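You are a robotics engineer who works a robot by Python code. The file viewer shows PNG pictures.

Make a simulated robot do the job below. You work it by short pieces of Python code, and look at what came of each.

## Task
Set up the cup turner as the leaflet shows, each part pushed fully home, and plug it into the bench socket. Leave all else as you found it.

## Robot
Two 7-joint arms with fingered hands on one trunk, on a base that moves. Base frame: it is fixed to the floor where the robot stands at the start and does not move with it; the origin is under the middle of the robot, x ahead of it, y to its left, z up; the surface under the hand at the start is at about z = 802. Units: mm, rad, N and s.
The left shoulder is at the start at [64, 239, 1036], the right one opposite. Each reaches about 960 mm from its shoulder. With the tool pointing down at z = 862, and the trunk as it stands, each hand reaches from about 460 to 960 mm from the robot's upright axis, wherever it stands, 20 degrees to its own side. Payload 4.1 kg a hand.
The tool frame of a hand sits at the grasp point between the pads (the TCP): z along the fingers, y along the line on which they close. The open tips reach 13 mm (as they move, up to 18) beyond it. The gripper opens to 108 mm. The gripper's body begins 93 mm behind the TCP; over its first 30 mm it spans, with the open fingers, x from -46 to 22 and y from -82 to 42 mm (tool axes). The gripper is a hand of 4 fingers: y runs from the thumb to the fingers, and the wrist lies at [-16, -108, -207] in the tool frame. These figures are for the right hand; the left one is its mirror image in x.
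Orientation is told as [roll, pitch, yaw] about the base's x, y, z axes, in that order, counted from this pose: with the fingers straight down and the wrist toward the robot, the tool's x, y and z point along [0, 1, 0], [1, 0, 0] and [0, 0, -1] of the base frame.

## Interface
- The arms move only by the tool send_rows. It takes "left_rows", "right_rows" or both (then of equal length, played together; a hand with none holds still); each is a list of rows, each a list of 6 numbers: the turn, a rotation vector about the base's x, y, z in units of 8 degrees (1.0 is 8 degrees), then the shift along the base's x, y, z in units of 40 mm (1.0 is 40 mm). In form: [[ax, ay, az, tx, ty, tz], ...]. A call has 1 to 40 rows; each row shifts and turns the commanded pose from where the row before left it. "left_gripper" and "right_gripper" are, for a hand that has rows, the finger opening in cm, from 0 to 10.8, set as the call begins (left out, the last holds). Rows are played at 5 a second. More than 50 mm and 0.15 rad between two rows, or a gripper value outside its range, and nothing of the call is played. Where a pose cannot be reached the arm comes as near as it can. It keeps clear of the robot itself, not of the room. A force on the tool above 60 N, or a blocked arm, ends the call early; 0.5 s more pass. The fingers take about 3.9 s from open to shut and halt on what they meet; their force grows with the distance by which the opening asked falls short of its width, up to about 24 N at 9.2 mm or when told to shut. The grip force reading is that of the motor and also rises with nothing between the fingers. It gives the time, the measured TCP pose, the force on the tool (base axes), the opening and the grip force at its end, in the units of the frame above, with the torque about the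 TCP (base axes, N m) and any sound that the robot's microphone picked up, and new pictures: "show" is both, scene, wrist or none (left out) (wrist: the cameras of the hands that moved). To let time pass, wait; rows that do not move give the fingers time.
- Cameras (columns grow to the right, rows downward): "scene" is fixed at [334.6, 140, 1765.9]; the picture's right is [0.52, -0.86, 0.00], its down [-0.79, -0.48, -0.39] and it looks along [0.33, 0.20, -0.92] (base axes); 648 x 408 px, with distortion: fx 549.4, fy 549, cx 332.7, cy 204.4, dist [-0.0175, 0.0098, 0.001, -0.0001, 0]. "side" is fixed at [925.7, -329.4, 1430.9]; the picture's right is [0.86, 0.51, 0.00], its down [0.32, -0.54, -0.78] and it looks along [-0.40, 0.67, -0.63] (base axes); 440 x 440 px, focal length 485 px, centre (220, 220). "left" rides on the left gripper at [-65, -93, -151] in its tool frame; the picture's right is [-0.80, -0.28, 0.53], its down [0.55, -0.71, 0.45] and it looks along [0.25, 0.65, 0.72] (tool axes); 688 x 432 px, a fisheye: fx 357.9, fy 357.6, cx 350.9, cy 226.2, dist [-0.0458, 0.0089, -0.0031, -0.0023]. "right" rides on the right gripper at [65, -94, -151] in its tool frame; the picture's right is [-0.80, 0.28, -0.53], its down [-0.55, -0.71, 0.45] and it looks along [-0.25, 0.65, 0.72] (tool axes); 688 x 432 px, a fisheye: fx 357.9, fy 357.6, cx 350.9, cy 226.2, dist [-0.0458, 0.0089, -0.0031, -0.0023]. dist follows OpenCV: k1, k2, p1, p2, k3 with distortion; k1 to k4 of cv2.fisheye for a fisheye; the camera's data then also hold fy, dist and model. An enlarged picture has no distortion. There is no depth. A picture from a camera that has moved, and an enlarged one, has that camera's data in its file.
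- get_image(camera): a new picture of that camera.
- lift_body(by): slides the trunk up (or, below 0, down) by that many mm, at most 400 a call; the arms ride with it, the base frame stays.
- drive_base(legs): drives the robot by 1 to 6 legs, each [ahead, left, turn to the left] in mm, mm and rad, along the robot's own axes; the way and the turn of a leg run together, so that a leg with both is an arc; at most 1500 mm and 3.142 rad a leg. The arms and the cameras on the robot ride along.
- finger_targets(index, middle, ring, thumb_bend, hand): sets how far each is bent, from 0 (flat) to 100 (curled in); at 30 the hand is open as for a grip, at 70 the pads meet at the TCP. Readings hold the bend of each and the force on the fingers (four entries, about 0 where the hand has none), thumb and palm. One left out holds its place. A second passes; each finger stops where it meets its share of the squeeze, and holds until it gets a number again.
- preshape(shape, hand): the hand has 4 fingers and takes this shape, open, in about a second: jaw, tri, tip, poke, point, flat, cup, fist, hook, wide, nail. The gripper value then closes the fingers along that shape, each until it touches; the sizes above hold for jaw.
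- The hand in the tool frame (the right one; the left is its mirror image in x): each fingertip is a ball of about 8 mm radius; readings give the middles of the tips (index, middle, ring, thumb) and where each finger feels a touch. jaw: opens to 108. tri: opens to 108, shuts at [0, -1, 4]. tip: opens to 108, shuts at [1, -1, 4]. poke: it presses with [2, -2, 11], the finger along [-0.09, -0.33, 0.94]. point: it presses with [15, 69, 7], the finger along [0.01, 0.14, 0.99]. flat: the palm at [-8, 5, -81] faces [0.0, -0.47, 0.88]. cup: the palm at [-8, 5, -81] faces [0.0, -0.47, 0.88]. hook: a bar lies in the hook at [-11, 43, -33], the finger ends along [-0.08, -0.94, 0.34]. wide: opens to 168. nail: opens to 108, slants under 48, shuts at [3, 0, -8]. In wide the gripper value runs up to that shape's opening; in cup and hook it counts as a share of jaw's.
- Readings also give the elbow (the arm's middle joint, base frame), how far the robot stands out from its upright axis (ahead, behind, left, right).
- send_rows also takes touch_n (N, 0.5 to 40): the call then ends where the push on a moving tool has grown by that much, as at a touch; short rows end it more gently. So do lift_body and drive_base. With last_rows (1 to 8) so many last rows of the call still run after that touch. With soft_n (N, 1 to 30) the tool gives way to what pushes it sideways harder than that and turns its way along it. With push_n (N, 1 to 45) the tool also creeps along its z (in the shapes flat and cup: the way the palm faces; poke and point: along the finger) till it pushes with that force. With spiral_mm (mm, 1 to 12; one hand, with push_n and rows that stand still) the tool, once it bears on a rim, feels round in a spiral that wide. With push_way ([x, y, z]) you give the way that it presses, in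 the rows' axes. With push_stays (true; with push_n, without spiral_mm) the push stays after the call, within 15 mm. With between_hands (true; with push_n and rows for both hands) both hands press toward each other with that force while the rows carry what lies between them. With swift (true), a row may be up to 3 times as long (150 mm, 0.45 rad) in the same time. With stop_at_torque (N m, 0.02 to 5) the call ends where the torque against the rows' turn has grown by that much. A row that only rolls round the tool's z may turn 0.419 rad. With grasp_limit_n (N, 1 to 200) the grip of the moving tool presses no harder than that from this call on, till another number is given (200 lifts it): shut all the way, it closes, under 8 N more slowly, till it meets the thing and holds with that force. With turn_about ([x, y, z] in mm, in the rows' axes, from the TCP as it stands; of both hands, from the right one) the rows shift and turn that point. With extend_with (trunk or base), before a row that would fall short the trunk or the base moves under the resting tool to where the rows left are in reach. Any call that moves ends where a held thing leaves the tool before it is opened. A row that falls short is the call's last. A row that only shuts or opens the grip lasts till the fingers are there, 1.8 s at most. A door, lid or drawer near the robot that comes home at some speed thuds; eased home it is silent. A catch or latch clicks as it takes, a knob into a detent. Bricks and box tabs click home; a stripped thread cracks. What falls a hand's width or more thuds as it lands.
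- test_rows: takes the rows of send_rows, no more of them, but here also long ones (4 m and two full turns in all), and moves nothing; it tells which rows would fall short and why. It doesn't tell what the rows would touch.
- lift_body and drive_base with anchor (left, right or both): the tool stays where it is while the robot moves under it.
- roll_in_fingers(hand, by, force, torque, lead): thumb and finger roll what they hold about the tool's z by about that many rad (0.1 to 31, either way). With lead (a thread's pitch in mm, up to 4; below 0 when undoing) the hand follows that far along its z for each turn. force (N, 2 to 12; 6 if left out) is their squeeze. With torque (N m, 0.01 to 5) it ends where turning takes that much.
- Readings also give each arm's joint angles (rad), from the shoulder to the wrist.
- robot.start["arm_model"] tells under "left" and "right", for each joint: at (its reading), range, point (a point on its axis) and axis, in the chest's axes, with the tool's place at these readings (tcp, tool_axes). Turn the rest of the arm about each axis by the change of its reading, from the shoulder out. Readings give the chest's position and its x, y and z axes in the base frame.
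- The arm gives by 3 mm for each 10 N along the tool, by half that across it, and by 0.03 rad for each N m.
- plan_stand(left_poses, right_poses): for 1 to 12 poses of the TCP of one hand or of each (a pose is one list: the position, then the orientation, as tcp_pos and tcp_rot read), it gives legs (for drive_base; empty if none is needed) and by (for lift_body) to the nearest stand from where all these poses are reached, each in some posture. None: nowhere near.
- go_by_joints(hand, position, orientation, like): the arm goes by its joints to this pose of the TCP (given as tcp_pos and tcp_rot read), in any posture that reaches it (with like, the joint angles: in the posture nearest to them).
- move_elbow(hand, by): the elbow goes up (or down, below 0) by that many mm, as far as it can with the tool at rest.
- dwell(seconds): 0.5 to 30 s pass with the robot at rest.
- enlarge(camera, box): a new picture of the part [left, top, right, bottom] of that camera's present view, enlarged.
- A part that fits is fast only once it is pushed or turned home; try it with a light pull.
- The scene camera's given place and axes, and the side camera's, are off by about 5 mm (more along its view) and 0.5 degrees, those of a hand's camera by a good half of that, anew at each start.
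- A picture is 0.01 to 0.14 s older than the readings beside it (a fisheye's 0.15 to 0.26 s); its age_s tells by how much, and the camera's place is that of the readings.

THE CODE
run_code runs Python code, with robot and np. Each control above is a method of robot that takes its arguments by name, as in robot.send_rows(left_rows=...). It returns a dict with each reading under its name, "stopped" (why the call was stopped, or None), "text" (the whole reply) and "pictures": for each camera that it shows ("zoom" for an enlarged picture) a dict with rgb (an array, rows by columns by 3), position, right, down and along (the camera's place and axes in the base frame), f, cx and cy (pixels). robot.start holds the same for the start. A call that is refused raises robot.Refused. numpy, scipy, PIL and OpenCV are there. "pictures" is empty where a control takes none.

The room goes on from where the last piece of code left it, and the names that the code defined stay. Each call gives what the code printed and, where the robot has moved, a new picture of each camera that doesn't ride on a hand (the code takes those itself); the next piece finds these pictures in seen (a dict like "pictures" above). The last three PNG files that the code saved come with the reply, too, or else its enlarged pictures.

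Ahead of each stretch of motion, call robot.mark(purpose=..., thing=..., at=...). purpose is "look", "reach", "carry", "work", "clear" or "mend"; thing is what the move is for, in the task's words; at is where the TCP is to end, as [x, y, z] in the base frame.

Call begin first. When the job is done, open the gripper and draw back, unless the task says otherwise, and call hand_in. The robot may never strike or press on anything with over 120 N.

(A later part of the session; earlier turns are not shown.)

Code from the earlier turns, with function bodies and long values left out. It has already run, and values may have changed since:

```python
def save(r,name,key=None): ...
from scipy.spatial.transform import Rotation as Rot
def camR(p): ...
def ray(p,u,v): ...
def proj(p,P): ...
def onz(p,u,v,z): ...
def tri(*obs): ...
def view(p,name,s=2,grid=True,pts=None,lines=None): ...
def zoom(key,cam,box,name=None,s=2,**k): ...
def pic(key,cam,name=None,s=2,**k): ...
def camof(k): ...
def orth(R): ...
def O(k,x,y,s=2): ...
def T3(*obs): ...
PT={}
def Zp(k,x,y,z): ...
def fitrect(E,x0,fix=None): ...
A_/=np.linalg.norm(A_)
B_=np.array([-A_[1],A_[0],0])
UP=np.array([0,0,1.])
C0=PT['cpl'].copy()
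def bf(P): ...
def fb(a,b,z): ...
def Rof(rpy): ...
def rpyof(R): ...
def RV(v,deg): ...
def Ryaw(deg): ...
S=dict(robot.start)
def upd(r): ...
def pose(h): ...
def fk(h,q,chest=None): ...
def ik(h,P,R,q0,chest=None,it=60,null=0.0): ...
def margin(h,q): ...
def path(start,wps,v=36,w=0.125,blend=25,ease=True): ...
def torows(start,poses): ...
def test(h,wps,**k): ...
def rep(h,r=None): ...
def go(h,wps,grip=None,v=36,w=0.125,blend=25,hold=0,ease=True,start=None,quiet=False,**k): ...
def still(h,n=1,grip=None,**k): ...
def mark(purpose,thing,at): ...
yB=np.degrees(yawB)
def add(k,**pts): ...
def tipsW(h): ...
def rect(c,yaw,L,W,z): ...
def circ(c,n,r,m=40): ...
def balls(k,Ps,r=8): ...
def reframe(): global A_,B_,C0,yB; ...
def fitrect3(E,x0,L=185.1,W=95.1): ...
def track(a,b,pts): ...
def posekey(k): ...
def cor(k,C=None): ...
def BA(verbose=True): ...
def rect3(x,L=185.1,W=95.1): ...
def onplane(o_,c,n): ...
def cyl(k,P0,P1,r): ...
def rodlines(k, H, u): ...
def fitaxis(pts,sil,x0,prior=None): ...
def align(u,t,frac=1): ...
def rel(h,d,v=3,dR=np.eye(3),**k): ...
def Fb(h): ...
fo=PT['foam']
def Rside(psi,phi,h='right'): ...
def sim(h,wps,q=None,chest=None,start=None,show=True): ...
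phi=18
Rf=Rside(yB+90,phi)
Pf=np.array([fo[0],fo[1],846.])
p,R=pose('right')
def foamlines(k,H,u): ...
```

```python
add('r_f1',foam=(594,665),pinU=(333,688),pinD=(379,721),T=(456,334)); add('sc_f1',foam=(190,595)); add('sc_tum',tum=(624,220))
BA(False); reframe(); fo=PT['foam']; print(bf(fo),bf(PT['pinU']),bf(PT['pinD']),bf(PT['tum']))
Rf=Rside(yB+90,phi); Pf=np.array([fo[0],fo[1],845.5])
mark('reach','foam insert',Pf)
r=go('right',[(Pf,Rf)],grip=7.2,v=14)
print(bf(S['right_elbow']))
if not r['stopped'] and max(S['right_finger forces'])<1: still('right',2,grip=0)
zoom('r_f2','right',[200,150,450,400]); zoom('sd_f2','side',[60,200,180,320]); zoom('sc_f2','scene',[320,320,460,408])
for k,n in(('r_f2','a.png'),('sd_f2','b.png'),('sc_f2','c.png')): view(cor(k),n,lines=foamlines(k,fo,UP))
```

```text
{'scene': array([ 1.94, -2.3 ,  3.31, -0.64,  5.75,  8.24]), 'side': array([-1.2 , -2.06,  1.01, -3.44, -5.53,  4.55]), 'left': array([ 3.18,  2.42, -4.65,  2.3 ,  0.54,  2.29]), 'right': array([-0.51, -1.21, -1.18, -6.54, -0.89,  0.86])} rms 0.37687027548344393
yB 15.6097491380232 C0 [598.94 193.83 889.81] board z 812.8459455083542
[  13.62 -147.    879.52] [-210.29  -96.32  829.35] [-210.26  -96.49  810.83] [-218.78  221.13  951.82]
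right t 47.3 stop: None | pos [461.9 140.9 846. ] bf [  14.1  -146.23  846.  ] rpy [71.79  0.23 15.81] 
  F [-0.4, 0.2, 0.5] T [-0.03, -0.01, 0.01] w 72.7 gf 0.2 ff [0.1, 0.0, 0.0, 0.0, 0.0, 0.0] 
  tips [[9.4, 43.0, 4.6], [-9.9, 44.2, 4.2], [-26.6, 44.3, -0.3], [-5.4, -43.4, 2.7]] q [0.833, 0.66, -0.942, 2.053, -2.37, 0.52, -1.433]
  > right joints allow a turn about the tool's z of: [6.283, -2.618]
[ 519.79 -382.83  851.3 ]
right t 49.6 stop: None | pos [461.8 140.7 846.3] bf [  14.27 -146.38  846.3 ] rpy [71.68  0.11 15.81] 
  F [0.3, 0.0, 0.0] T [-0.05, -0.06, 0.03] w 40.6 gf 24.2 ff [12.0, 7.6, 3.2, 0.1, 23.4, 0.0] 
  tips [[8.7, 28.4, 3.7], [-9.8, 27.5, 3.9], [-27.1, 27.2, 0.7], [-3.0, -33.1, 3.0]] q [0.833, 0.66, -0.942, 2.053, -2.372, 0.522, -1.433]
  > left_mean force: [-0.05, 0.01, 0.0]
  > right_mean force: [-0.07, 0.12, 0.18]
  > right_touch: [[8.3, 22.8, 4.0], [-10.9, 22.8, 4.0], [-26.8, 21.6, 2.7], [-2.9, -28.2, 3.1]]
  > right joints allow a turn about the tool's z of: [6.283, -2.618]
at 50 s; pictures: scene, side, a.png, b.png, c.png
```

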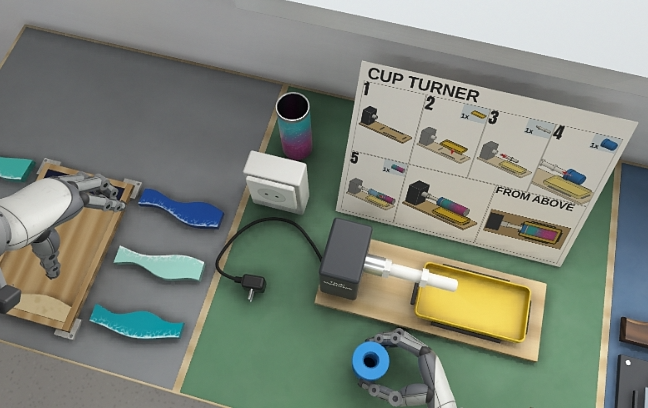

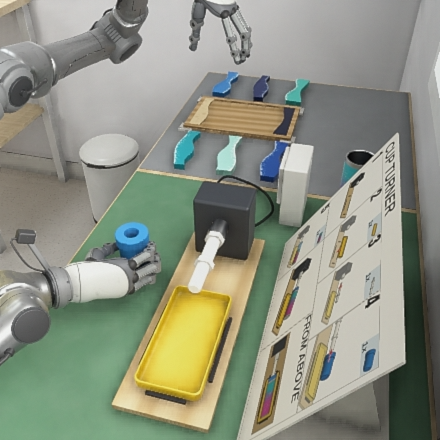

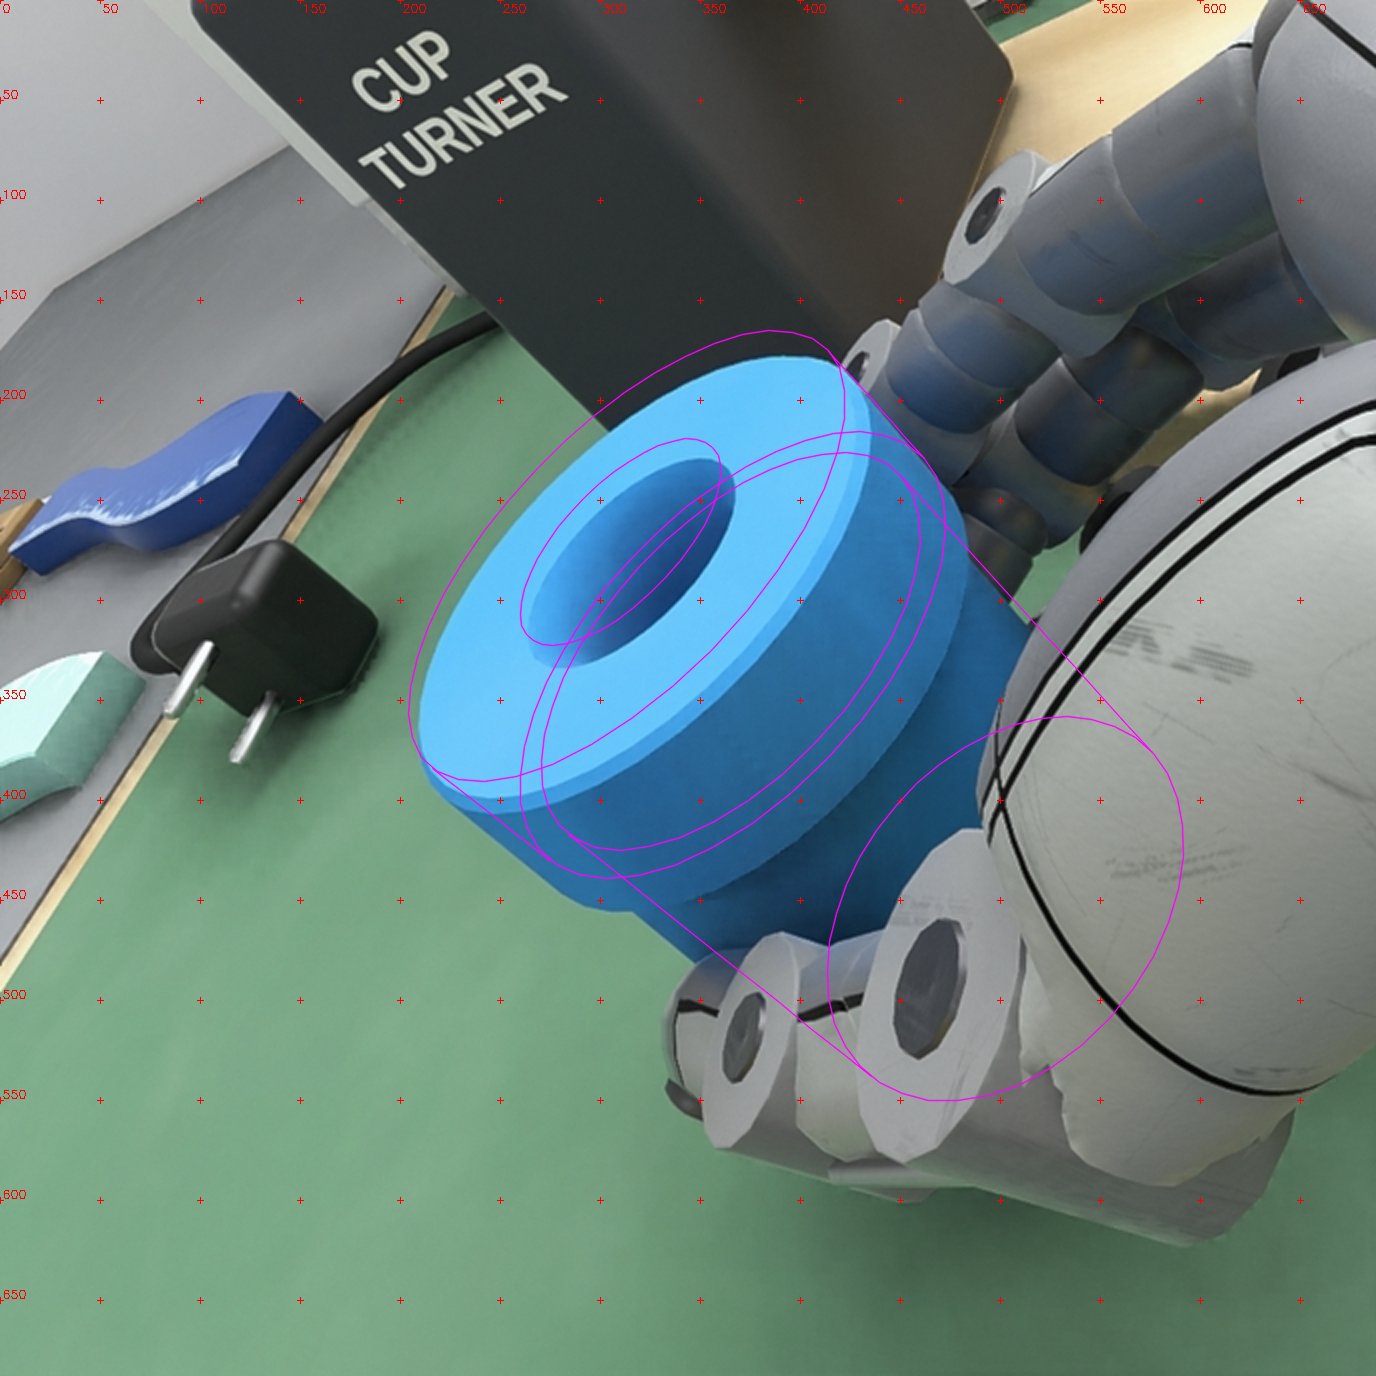

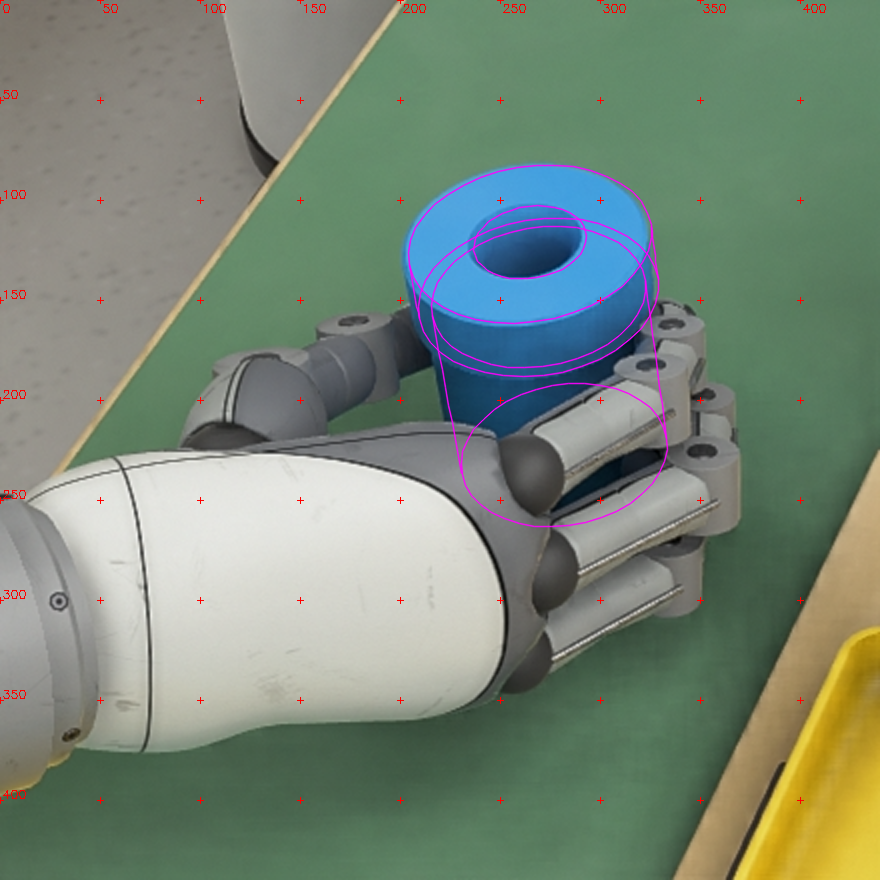

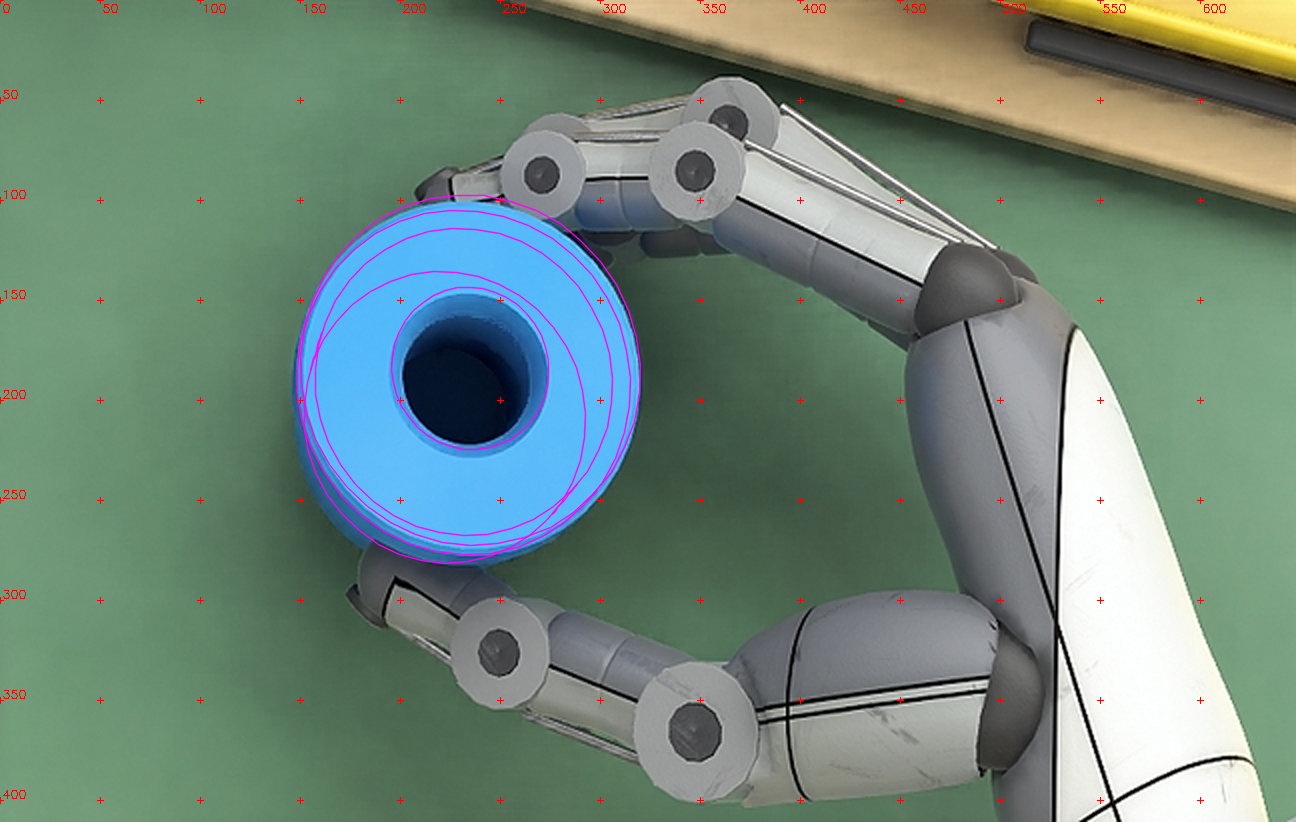

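```python
add('r_f2',pinU=(170,714),pinD=(236,759),T=(360,164))
p,R=pose('right')
Hf,e=T3(('r_f2',633,562),('sd_f2',525,242),('sc_f2',470,376)); print(bf(Hf),e)
Ht=R.T@(Hf-p); ut=R.T@(UP+0.02*B_); ut/=np.linalg.norm(ut)
Re=align(UP,-A_)@R; Re=align(Re@ut,-A_)@Re; Pe=fb(133,0,C0[2])-Re@Ht
mark('carry','foam insert',Pe)
half=RV(Rot.from_matrix(Re@R.T).as_rotvec(),70)@R
go('right',[(p+[0,0,45]+5*A_,R),(fb(170,-70,915),half),(Pe+10*A_,Re),(Pe,Re)],v=28,w=.11,blend=18)
p,R=pose('right'); Hh,uh=p+R@Ht,R@ut
zoom('r_f3','right',[190,150,450,400]); zoom('sd_f3','side',[130,255,240,365]); zoom('sc_f3','scene',[400,245,540,335]); zoom('l_f3','left',[590,0,650,50])
for k,n in(('r_f3','a.png'),('sd_f3','b.png'),('sc_f3','c.png')): view(cor(k),n,lines=foamlines(k,fb(bf(Hh)[0],0,C0[2]),-A_)+rodlines(k,C0,-A_))
```

```text
[  13.85 -148.37  877.93] [0.92 1.01 0.3 ]
right t 53.7 stop: None | pos [646.6  35.8 890.1] bf [165.02   3.38 890.1 ] rpy [-17.65   0.23  16.79] 
  F [0.2, -0.1, -0.6] T [-0.03, 0.01, 0.0] w 40.7 gf 24.0 ff [12.4, 8.3, 2.7, 0.1, 23.7, 0.0] 
  tips [[8.8, 26.7, 3.7], [-9.8, 27.5, 3.9], [-27.0, 27.2, -0.1], [-3.0, -33.1, 3.0]] q [1.735, 0.552, -1.372, 1.532, -2.046, 1.433, -2.147]
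  > right_touch: [[8.8, 22.9, 3.3], [-10.7, 23.6, 4.4], [-27.1, 22.1, 2.2], [-3.2, -27.9, 3.6]]
  > right joints allow a turn about the tool's z of: [1.745, -0.524]
at 54 s; pictures: scene, side, a.png, b.png, c.png
```

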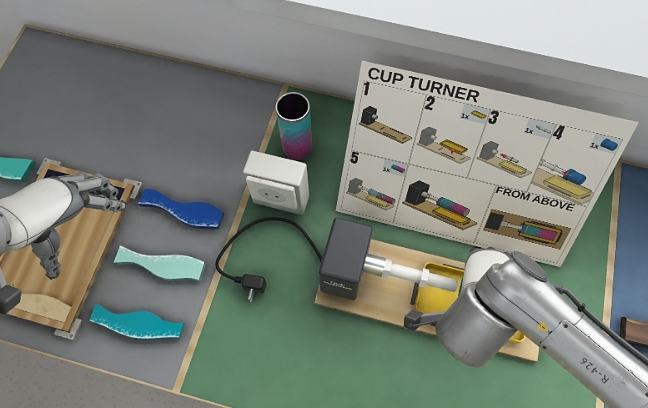

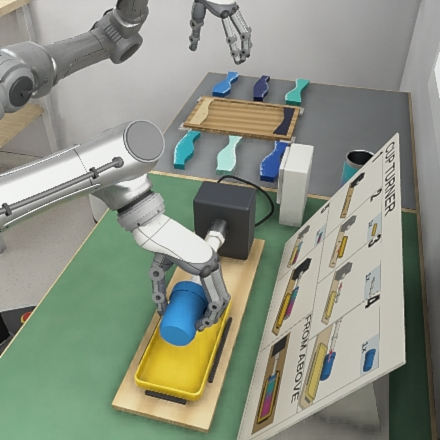

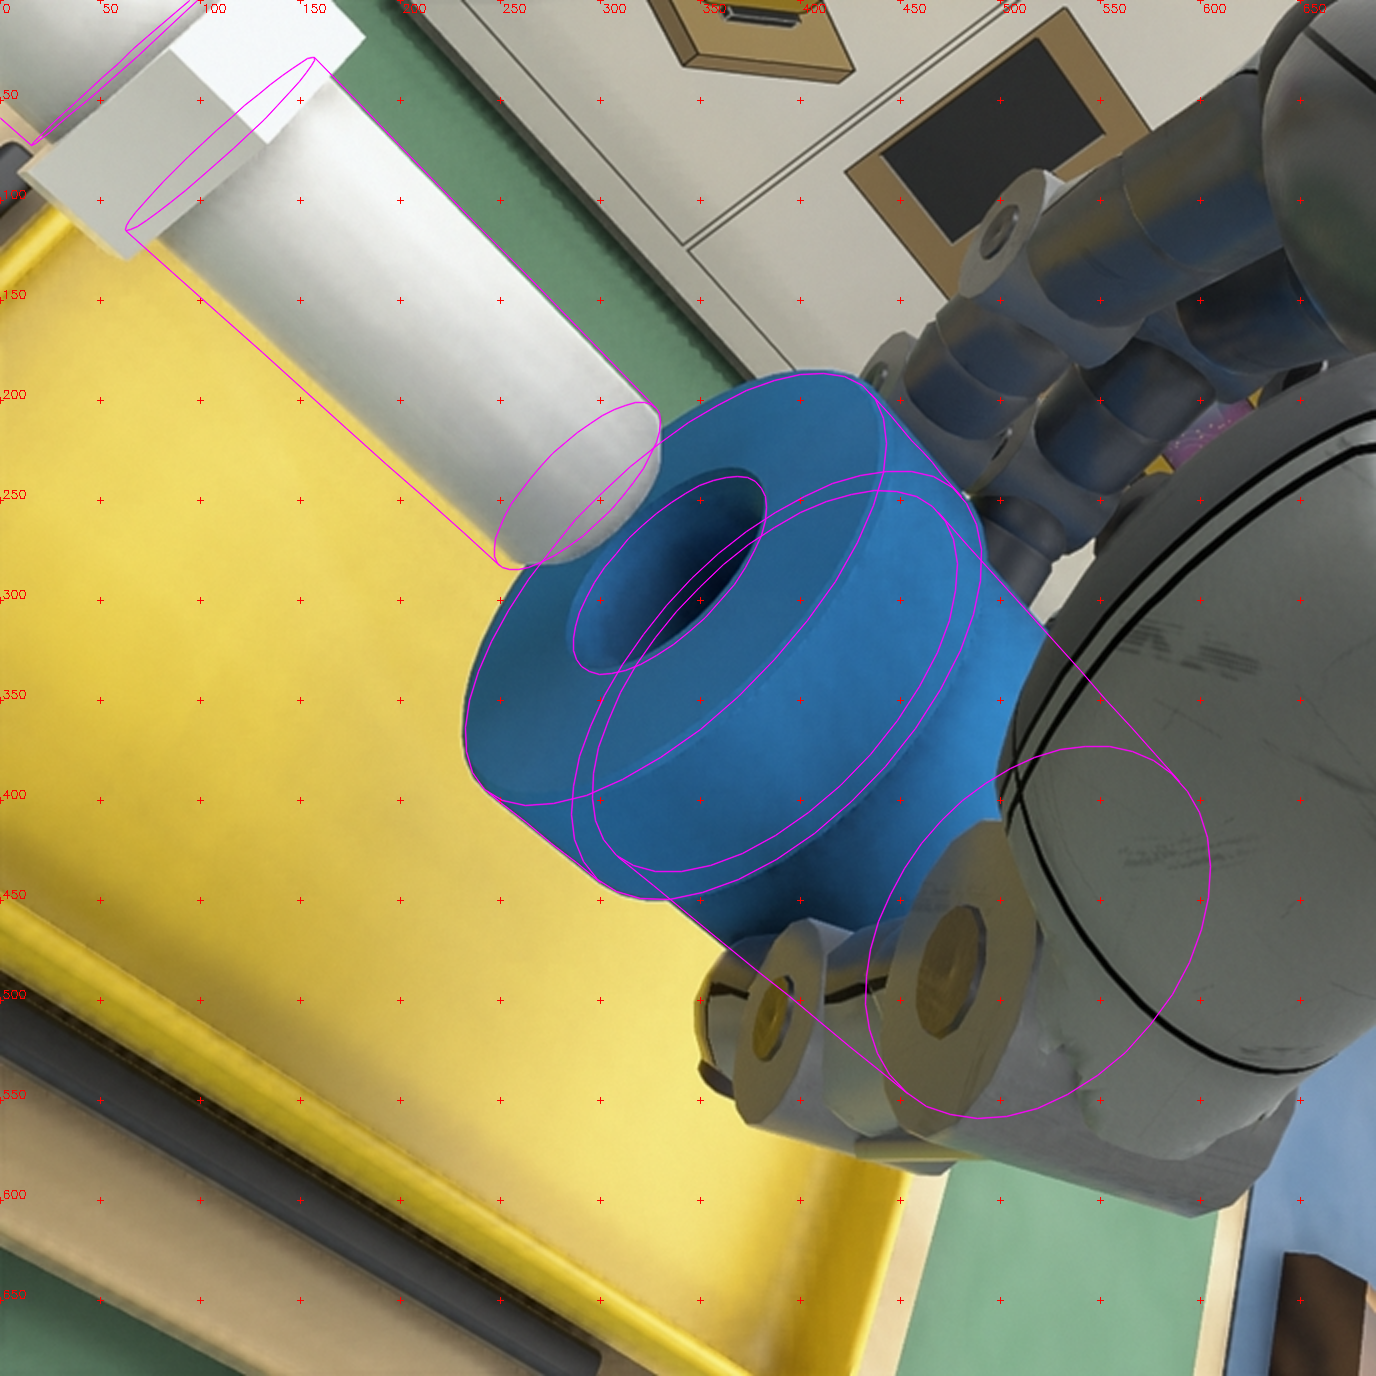

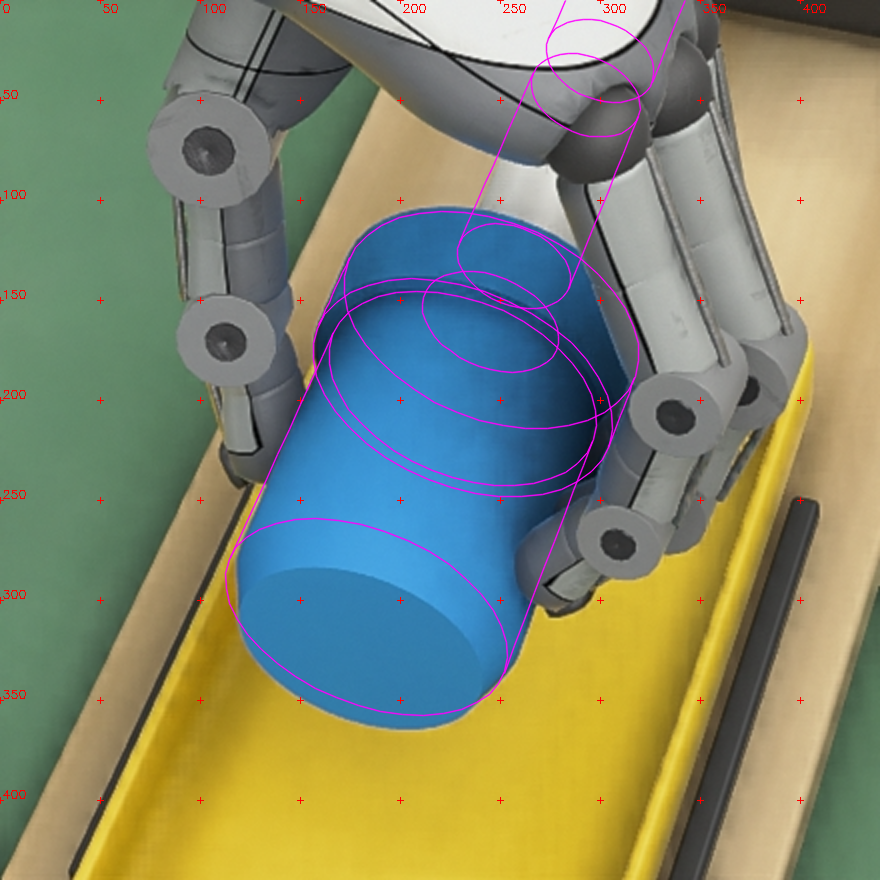

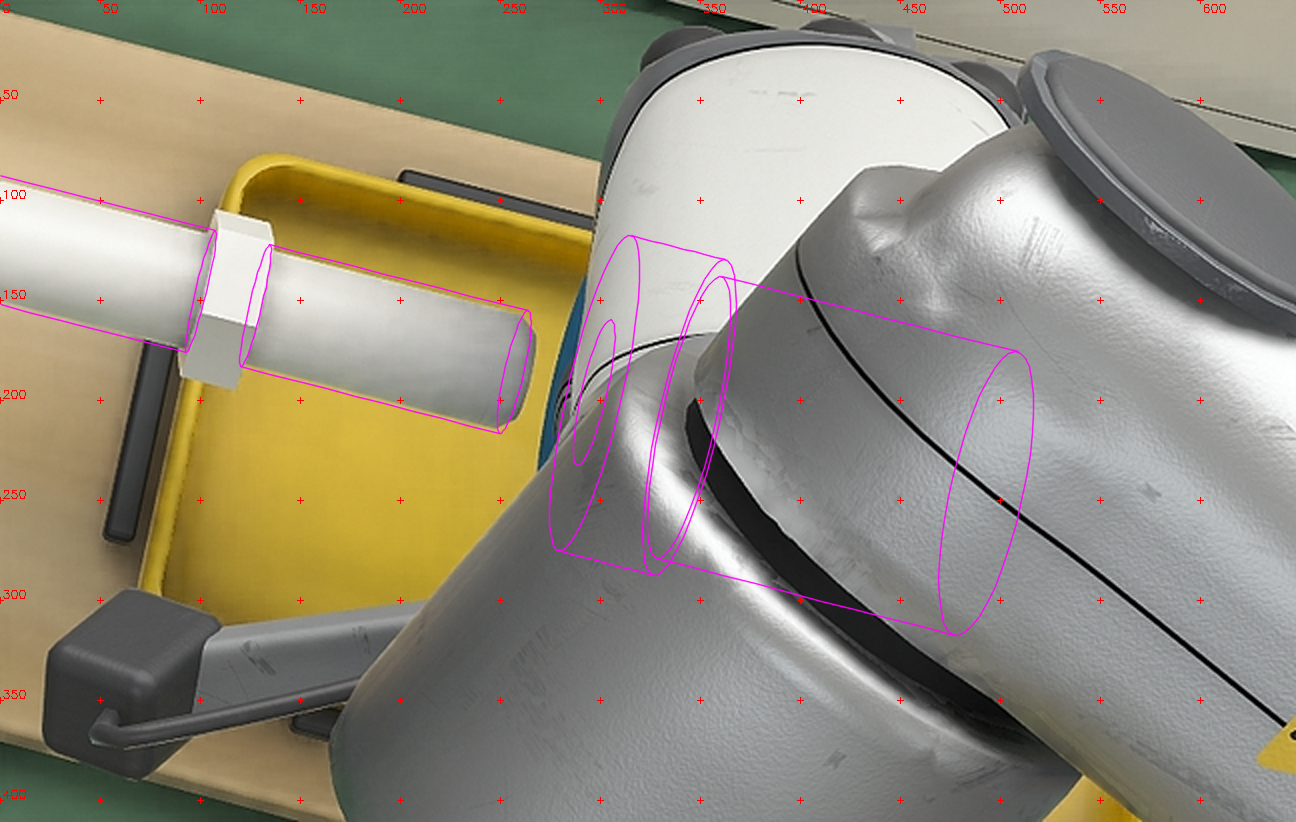

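```python
p,R=pose('right'); R2=RV(UP,-0.9)@R; P2=p+R@Ht-R2@Ht+0.3*B_
mark('work','foam insert',P2-60*A_)
r=go('right',[(P2-8*A_,R2),(P2-64*A_,R2)],v=4,blend=0,touch_n=14); print(Fb('right'))
zoom('r_f4','right',[190,150,450,400]); zoom('sd_f4','side',[130,230,240,340]); zoom('sc_f4','scene',[355,240,455,300])
for k,n in(('r_f4','a.png'),('sd_f4','b.png'),('sc_f4','c.png')): view(cor(k),n,lines=foamlines(k,fb(72,0,C0[2]),-A_)+[circ(C0,A_,16)])
```

```text
right t 57.8 stop: None | pos [630.6  94.2 890.4] bf [104.47   3.68 890.4 ] rpy [-18.11   0.23  15.58] 
  F [0.9, -9.6, 1.6] T [-0.05, 0.02, 0.08] w 40.5 gf 24.1 ff [11.3, 7.6, 3.1, 0.0, 23.8, 0.0] 
  tips [[8.8, 26.7, 3.7], [-9.8, 27.5, 3.9], [-28.1, 27.2, 0.1], [-2.8, -33.8, 3.0]] q [1.778, 0.401, -1.372, 1.429, -2.04, 1.484, -2.094]
  > right_touch: [[8.8, 22.0, 4.4], [-9.9, 22.9, 3.1], [-27.4, 22.8, 1.6], [-3.1, -27.3, 3.1]]
  > right joints allow a turn about the tool's z of: [1.396, -0.698]
  > heard: snap
[ 9.49 -1.72  1.6 ]
at 58 s; pictures: scene, side, a.png, b.png, c.png
```

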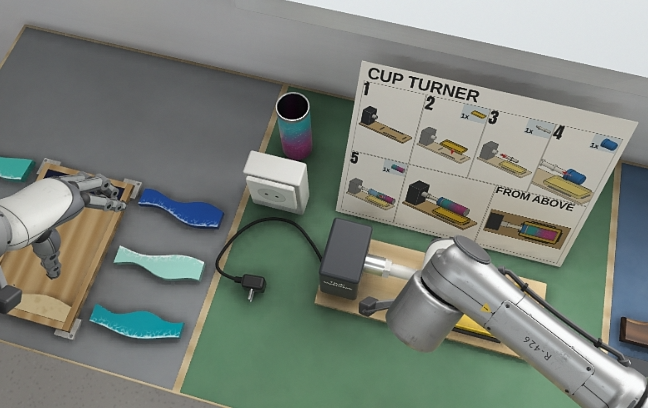

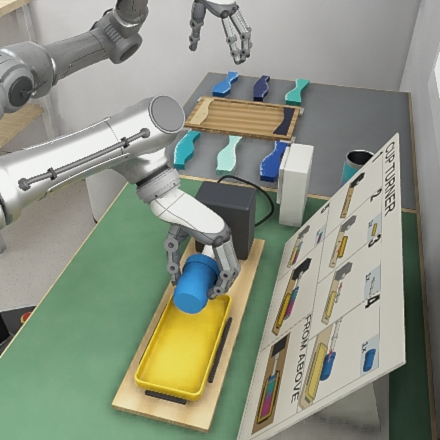

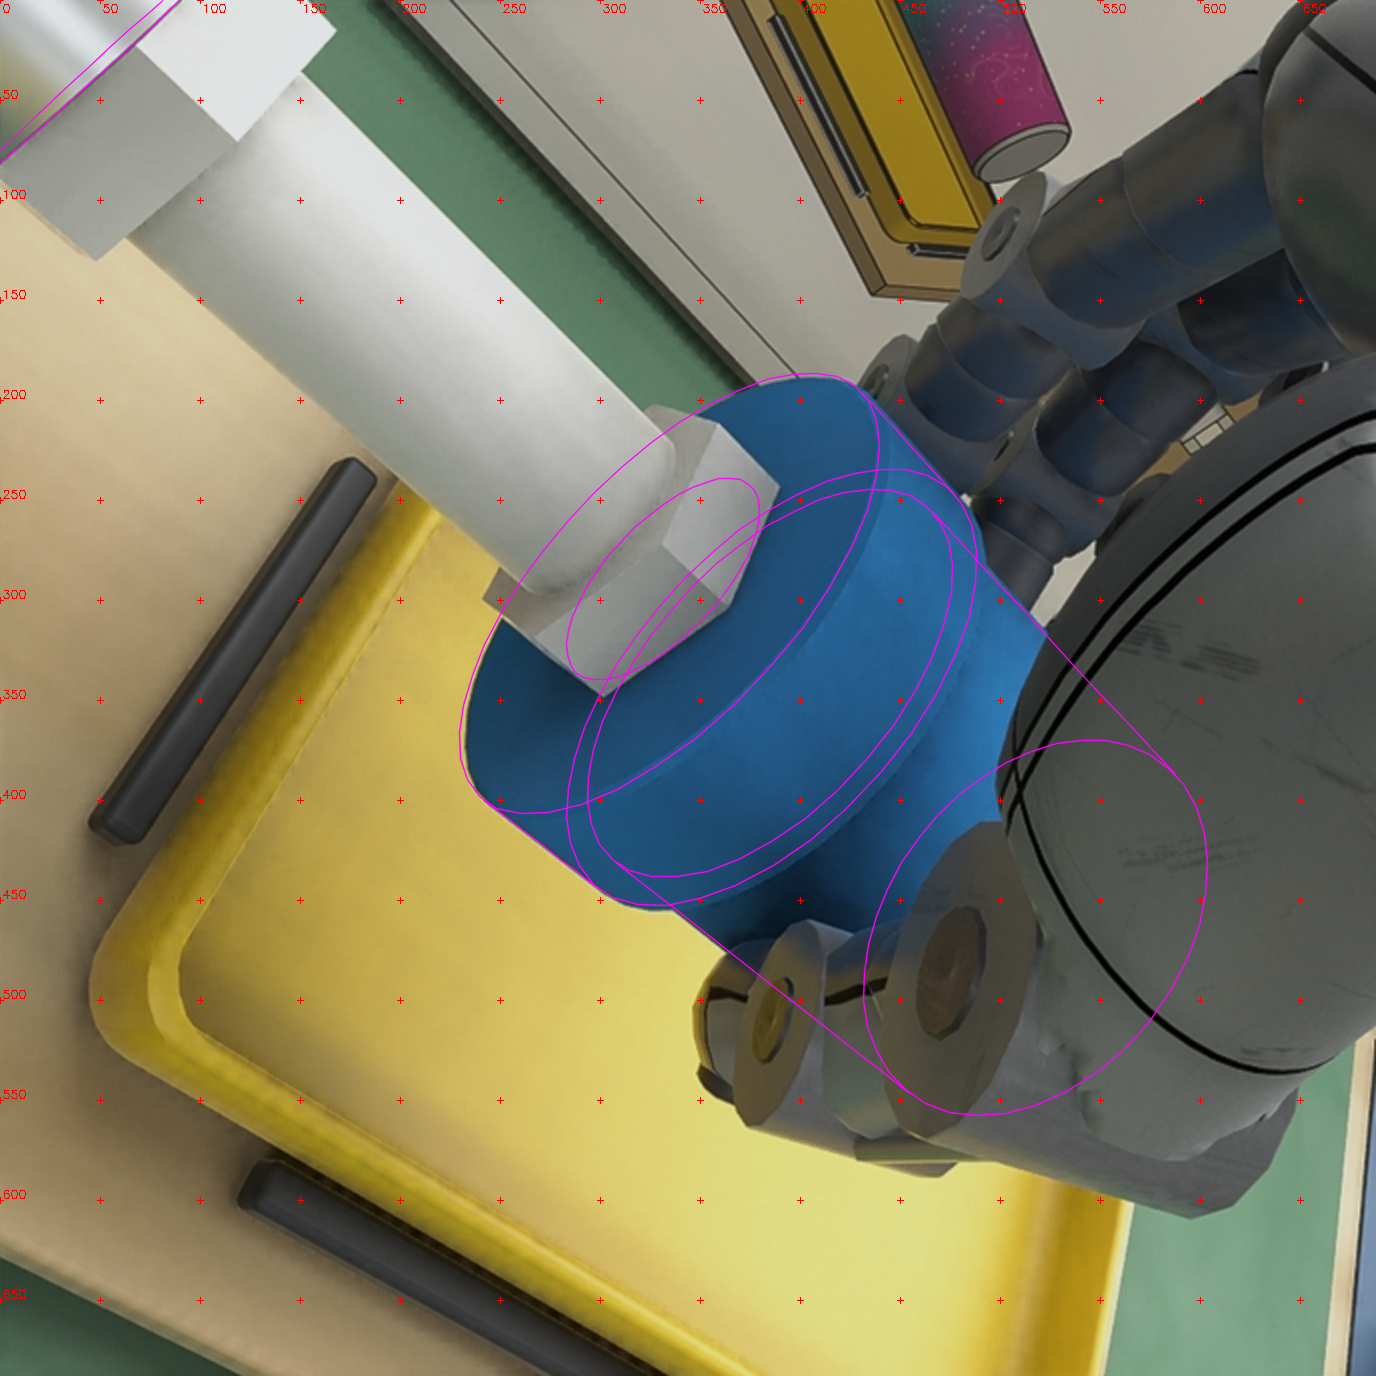

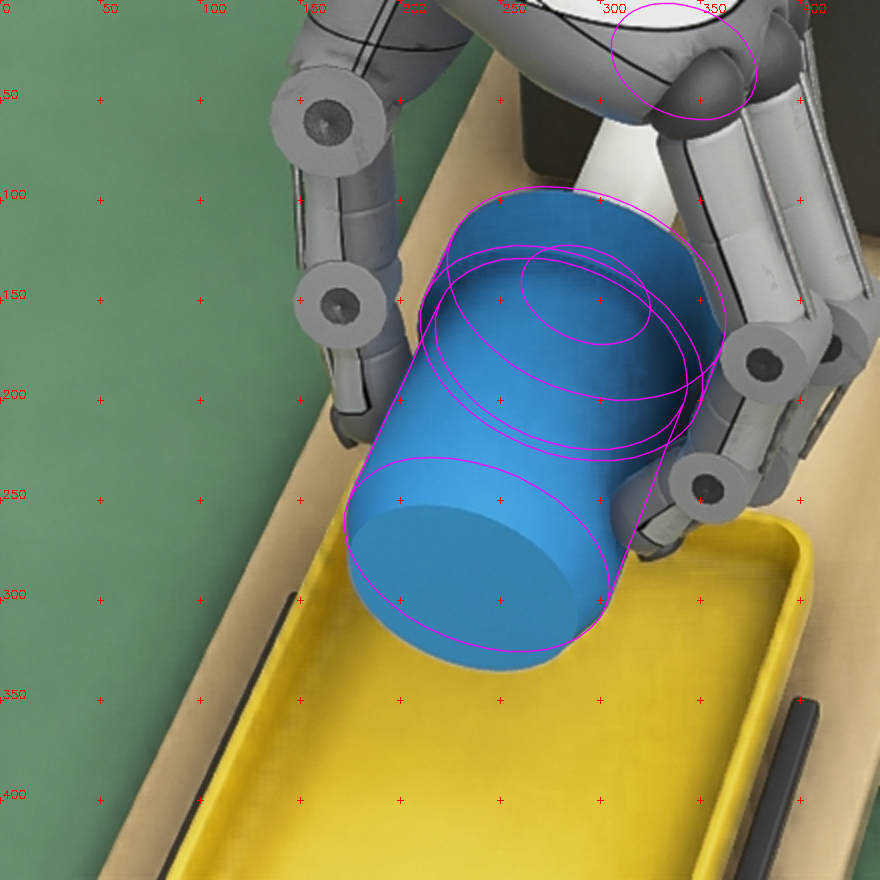

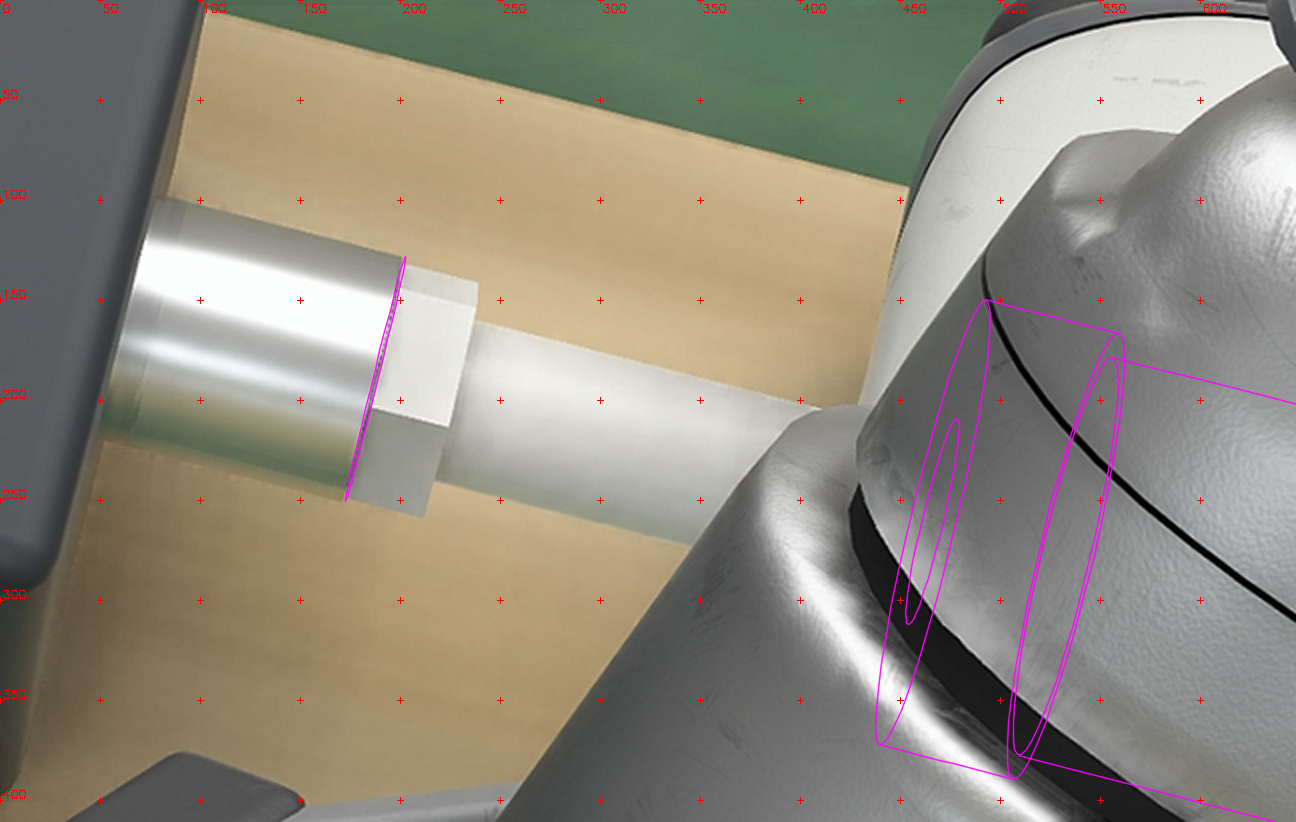

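```python
p,R=pose('right')
mark('work','foam insert',p+2*A_)
r=rel('right',6.5*A_,v=3,hold=2); print(Fb('right'))
zoom('r_f5','right',[190,150,450,400],'a.png')
zoom('sd_sock','side',[265,130,385,250],'b.png')
print('sock top',[bf(T3(*o)[0]) for o in ([('sc_sock',262,315),('l_sock',505,828),('r_sock',345,962)],[('sc_sock',905,472),('l_sock',980,337),('r_sock',745,1130)],[('sc_sock',350,70),('l_sock',358,745),('r_sock',458,913)],[('sc_sock',980,222),('l_sock',793,283),('r_sock',808,1077)])])
tu=PT['tum']; phi=18
def Rfrom(u_t,u_w,y_w):
    """tool orientation that takes the tool vector u_t to u_w and tool y to y_w"""
    y=np.array([0,1.,0]); Mt=np.array([u_t,y,np.cross(u_t,y)]).T; Mw=np.array([u_w,y_w,np.cross(u_w,y_w)]).T; return orth(Mw@Mt.T)
for dpsi in(-90,-100,-80):
  Ru=Rside(yB+dpsi,phi,'left'); Pu=np.array([tu[0],tu[1],888.]); utu=Ru.T@UP
  for al in(45,70):
    yw=-np.cos(np.radians(al))*UP-np.sin(np.radians(al))*B_
    Re=Rfrom(utu,-A_,yw)
    rv=Rot.from_matrix(Re@Ru.T).as_rotvec(); print(dpsi,al,'turn',np.degrees(np.linalg.norm(rv)),'z',Re[:,2]@A_,Re[:,2]@B_,Re[2,2])
    Rm=lambda f:Rot.from_rotvec(rv*f).as_matrix()@Ru
    wps=[(Pu-80*Ru[:,2]+[0,0,110],Ru),(Pu-80*Ru[:,2],Ru),(Pu,Ru),(Pu+[0,0,170],Ru),(fb(-120,0,1060),Rm(.25)),(fb(120,-30,1020),Rm(.7)),(fb(230,0,890),Re),(fb(153,0,890),Re)]
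    sim('left',wps)
    if dpsi==-90: test('left',wps[:5])
```

```text
right t 59.5 stop: None | pos [629.9  93.4 889.6] bf [105.06   2.79 889.6 ] rpy [-17.99   0.34  15.76] 
  F [0.3, 1.4, -0.4] T [-0.06, -0.02, -0.01] w 40.5 gf 24.3 ff [12.5, 8.6, 3.4, 0.0, 23.6, 0.1] 
  tips [[8.8, 26.7, 3.7], [-9.8, 27.5, 3.9], [-27.8, 26.5, 0.2], [-3.5, -32.1, 3.3]] q [1.777, 0.412, -1.37, 1.442, -2.039, 1.478, -2.091]
  > left_mean force: [0.28, 0.0, 0.19]
  > right_mean force: [0.17, 0.09, 0.31]
  > right_touch: [[8.5, 23.2, 4.3], [-10.4, 22.6, 3.4], [-27.0, 22.6, 1.1], [-2.8, -28.1, 2.9]]
  > right joints allow a turn about the tool's z of: [1.396, -0.698]
[-0.04  0.19  0.31]
sock top [array([-265.22,   87.96,  934.69]), array([-168.92,   87.69,  934.92]), array([-265.08,  128.1 ,  934.79]), array([-169.23,  127.66,  935.04])]
-90 45 turn 148.60028519008097 z 0.30901699437494723 0.6724985119639574 -0.6724985119639572
err 0.000 q [ 0.75  1.23 -0.1   1.11  2.04 -1.07  0.51] margin 0.82 elbow [-454. -218.  990.] wrist [-497.  113. 1071.]
err 0.000 q [ 0.62  1.1  -0.04  1.07  2.03 -1.04  0.35] margin 0.83 elbow [-443. -225.  932.] wrist [-497.  113.  961.]
err 0.000 q [ 0.57  1.04 -0.11  1.27  1.93 -0.86  0.48] margin 0.93 elbow [-433. -229.  904.] wrist [-421.  113.  937.]
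err 0.000 q [ 0.78  1.19 -0.13  1.32  1.88 -0.96  0.76] margin 0.98 elbow [-444. -208.  986.] wrist [-421.  113. 1107.]
err 0.000 q [ 0.07  1.61  0.11  2.45  0.95 -0.76  2.73] margin 0.06 elbow [-543. -356. 1059.] wrist [-272. -161. 1136.]
err 0.992 q [ 1.3  -0.38  0.42  2.03 -1.04 -1.99  2.19] margin 0.02 elbow [ 102. -242.  932.] wrist [ -23. -177. 1233.]
err 1.108 q [ 1.34 -0.38  0.72  1.64 -0.92 -1.99  2.98] margin 0.02 elbow [ 100. -235.  941.] wrist [  -4.  -32. 1184.]
err 1.065 q [ 1.32 -0.38  0.76  1.8  -0.97 -1.99  2.91] margin 0.02 elbow [  97. -235.  934.] wrist [ -51.  -62. 1177.]
every row is in reach
left fingertips at the last pose, as now bent (base frame): [[614.0, 341.0, 1041.0], [606.0, 339.0, 1024.0], [595.0, 340.0, 1009.0], [522.0, 270.0, 1082.0]]
-90 70 turn 165.8939557394336 z 0.30901699437494745 0.3252804860140798 -0.8937007903129087
err 0.000 q [ 0.75  1.23 -0.1   1.11  2.04 -1.07  0.51] margin 0.82 elbow [-454. -218.  990.] wrist [-497.  113. 1071.]
err 0.000 q [ 0.62  1.1  -0.04  1.07  2.03 -1.04  0.35] margin 0.83 elbow [-443. -225.  932.] wrist [-497.  113.  961.]
err 0.000 q [ 0.57  1.04 -0.11  1.27  1.93 -0.86  0.48] margin 0.93 elbow [-433. -229.  904.] wrist [-421.  113.  937.]
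err 0.000 q [ 0.78  1.19 -0.13  1.32  1.88 -0.96  0.76] margin 0.98 elbow [-444. -208.  986.] wrist [-421.  113. 1107.]
err 0.000 q [ 0.16  1.78  0.04  2.44  1.09 -0.78  2.77] margin 0.07 elbow [-535. -358. 1123.] wrist [-258. -158. 1163.]
err 1.151 q [ 1.88  1.05 -1.35  2.16  1.82 -1.43  2.98] margin 0.02 elbow [-286. -151. 1230.] wrist [  56. -122. 1231.]
err 0.953 q [ 2.19  0.25 -2.37  1.02  2.84 -1.35  2.98] margin 0.02 elbow [  10. -197. 1252.] wrist [ 206.   61. 1149.]
err 0.928 q [ 2.25  0.4  -2.44  1.27  2.84 -1.24  2.98] margin 0.02 elbow [ -40. -195. 1290.] wrist [ 128.   63. 1148.]
every row is in reach
left fingertips at the last pose, as now bent (base frame): [[610.0, 344.0, 1038.0], [600.0, 343.0, 1022.0], [587.0, 344.0, 1008.0], [526.0, 267.0, 1085.0]]
-100 45 turn 155.44682653335252 z 0.30901699437494723 0.6724985119639574 -0.6724985119639572
err 0.001 q [ 1.11  1.11 -0.18  0.55  2.02 -1.43  0.19] margin 0.52 elbow [-386. -156. 1043.] wrist [-511.  163. 1071.]
err 0.001 q [ 1.06  0.95  0.19  0.36  1.67 -1.5  -0.02] margin 0.32 elbow [-356. -142. 1005.] wrist [-511.  162.  961.]
err 0.000 q [ 0.72  0.96 -0.04  0.99  1.97 -1.17  0.26] margin 0.83 elbow [-395. -191.  915.] wrist [-436.  150.  937.]
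err 0.000 q [ 0.92  1.09 -0.06  1.06  1.92 -1.25  0.54] margin 0.76 elbow [-404. -173.  993.] wrist [-436.  150. 1107.]
err 0.000 q [ 0.01  1.6   0.17  2.39  1.17 -0.62  2.47] margin 0.13 elbow [-546. -362. 1056.] wrist [-295. -139. 1129.]
err 0.876 q [ 1.3  -0.38  0.44  2.08 -0.99 -1.99  2.15] margin 0.02 elbow [ 102. -242.  932.] wrist [ -36. -182. 1229.]
err 1.108 q [ 1.34 -0.38  0.72  1.64 -0.92 -1.99  2.98] margin 0.02 elbow [ 100. -235.  941.] wrist [  -4.  -32. 1184.]
err 1.065 q [ 1.32 -0.38  0.76  1.8  -0.97 -1.99  2.91] margin 0.02 elbow [  97. -235.  934.] wrist [ -51.  -62. 1177.]
-100 70 turn 172.9334256107384 z 0.30901699437494745 0.3252804860140798 -0.8937007903129087
err 0.001 q [ 1.11  1.11 -0.18  0.55  2.02 -1.43  0.19] margin 0.52 elbow [-386. -156. 1043.] wrist [-511.  163. 1071.]
err 0.001 q [ 1.06  0.95  0.19  0.36  1.67 -1.5  -0.02] margin 0.32 elbow [-356. -142. 1005.] wrist [-511.  162.  961.]
err 0.000 q [ 0.72  0.96 -0.04  0.99  1.97 -1.17  0.26] margin 0.83 elbow [-395. -191.  915.] wrist [-436.  150.  937.]
err 0.000 q [ 0.92  1.09 -0.06  1.06  1.92 -1.25  0.54] margin 0.76 elbow [-404. -173.  993.] wrist [-436.  150. 1107.]
err 0.000 q [ 0.09  1.72  0.14  2.38  1.3  -0.7   2.49] margin 0.13 elbow [-539. -359. 1101.] wrist [-283. -137. 1158.]
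err 1.191 q [ 1.29  0.73 -0.58  2.2   1.51 -1.99  2.98] margin 0.02 elbow [-235.  -99. 1025.] wrist [  44. -133. 1224.]
err 1.068 q [ 2.19  0.25 -2.37  1.02  2.84 -1.35  2.98] margin 0.02 elbow [  10. -197. 1252.] wrist [ 206.   61. 1149.]
err 0.928 q [ 2.25  0.4  -2.44  1.27  2.84 -1.24  2.98] margin 0.02 elbow [ -40. -195. 1290.] wrist [ 128.   63. 1148.]
-80 45 turn 141.88637038453115 z 0.30901699437494723 0.6724985119639574 -0.6724985119639572
err 0.000 q [ 0.52  1.3  -0.04  1.43  1.88 -0.79  0.82] margin 0.99 elbow [-490. -264.  978.] wrist [-474.   66. 1071.]
err 0.000 q [ 0.4   1.16 -0.01  1.4   1.87 -0.74  0.65] margin 0.99 elbow [-478. -274.  916.] wrist [-474.   66.  961.]
err 0.000 q [ 0.46  1.1  -0.17  1.5   1.69 -0.58  0.82] margin 1.02 elbow [-458. -258.  901.] wrist [-399.   79.  937.]
err 0.000 q [ 0.67  1.27 -0.18  1.54  1.66 -0.73  1.09] margin 0.98 elbow [-469. -235.  986.] wrist [-399.   79. 1107.]
err 0.056 q [ 0.28  1.43  0.03  2.49  0.88 -1.14  2.77] margin 0.02 elbow [-526. -318. 1000.] wrist [-251. -171. 1143.]
err 1.151 q [ 1.3  -0.38  0.42  1.99 -1.09 -1.99  2.22] margin 0.02 elbow [ 103. -242.  933.] wrist [ -12. -172. 1238.]
err 1.108 q [ 1.34 -0.38  0.72  1.64 -0.92 -1.99  2.98] margin 0.02 elbow [ 100. -235.  941.] wrist [  -4.  -32. 1184.]
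err 1.065 q [ 1.32 -0.38  0.76  1.8  -0.97 -1.99  2.91] margin 0.02 elbow [  97. -235.  934.] wrist [ -51.  -62. 1177.]
-80 70 turn 158.90941882100088 z 0.30901699437494745 0.3252804860140798 -0.8937007903129087
err 0.000 q [ 0.52  1.3  -0.04  1.43  1.88 -0.79  0.82] margin 0.99 elbow [-490. -264.  978.] wrist [-474.   66. 1071.]
err 0.000 q [ 0.4   1.16 -0.01  1.4   1.87 -0.74  0.65] margin 0.99 elbow [-478. -274.  916.] wrist [-474.   66.  961.]
err 0.000 q [ 0.46  1.1  -0.17  1.5   1.69 -0.58  0.82] margin 1.02 elbow [-458. -258.  901.] wrist [-399.   79.  937.]
err 0.000 q [ 0.67  1.27 -0.18  1.54  1.66 -0.73  1.09] margin 0.98 elbow [-469. -235.  986.] wrist [-399.   79. 1107.]
err 0.038 q [ 0.43  1.52 -0.06  2.49  1.02 -1.24  2.81] margin 0.02 elbow [-522. -306. 1041.] wrist [-234. -169. 1170.]
err 1.112 q [ 2.79  0.39 -2.55  1.85  2.84 -0.72  2.98] margin 0.02 elbow [ -46. -364. 1417.] wrist [ 117. -120. 1246.]
err 0.953 q [ 2.19  0.25 -2.37  1.02  2.84 -1.35  2.98] margin 0.02 elbow [  10. -197. 1252.] wrist [ 206.   61. 1149.]
err 0.928 q [ 2.25  0.4  -2.44  1.27  2.84 -1.24  2.98] margin 0.02 elbow [ -40. -195. 1290.] wrist [ 128.   63. 1148.]
at 60 s; pictures: scene, side, a.png, b.png
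```

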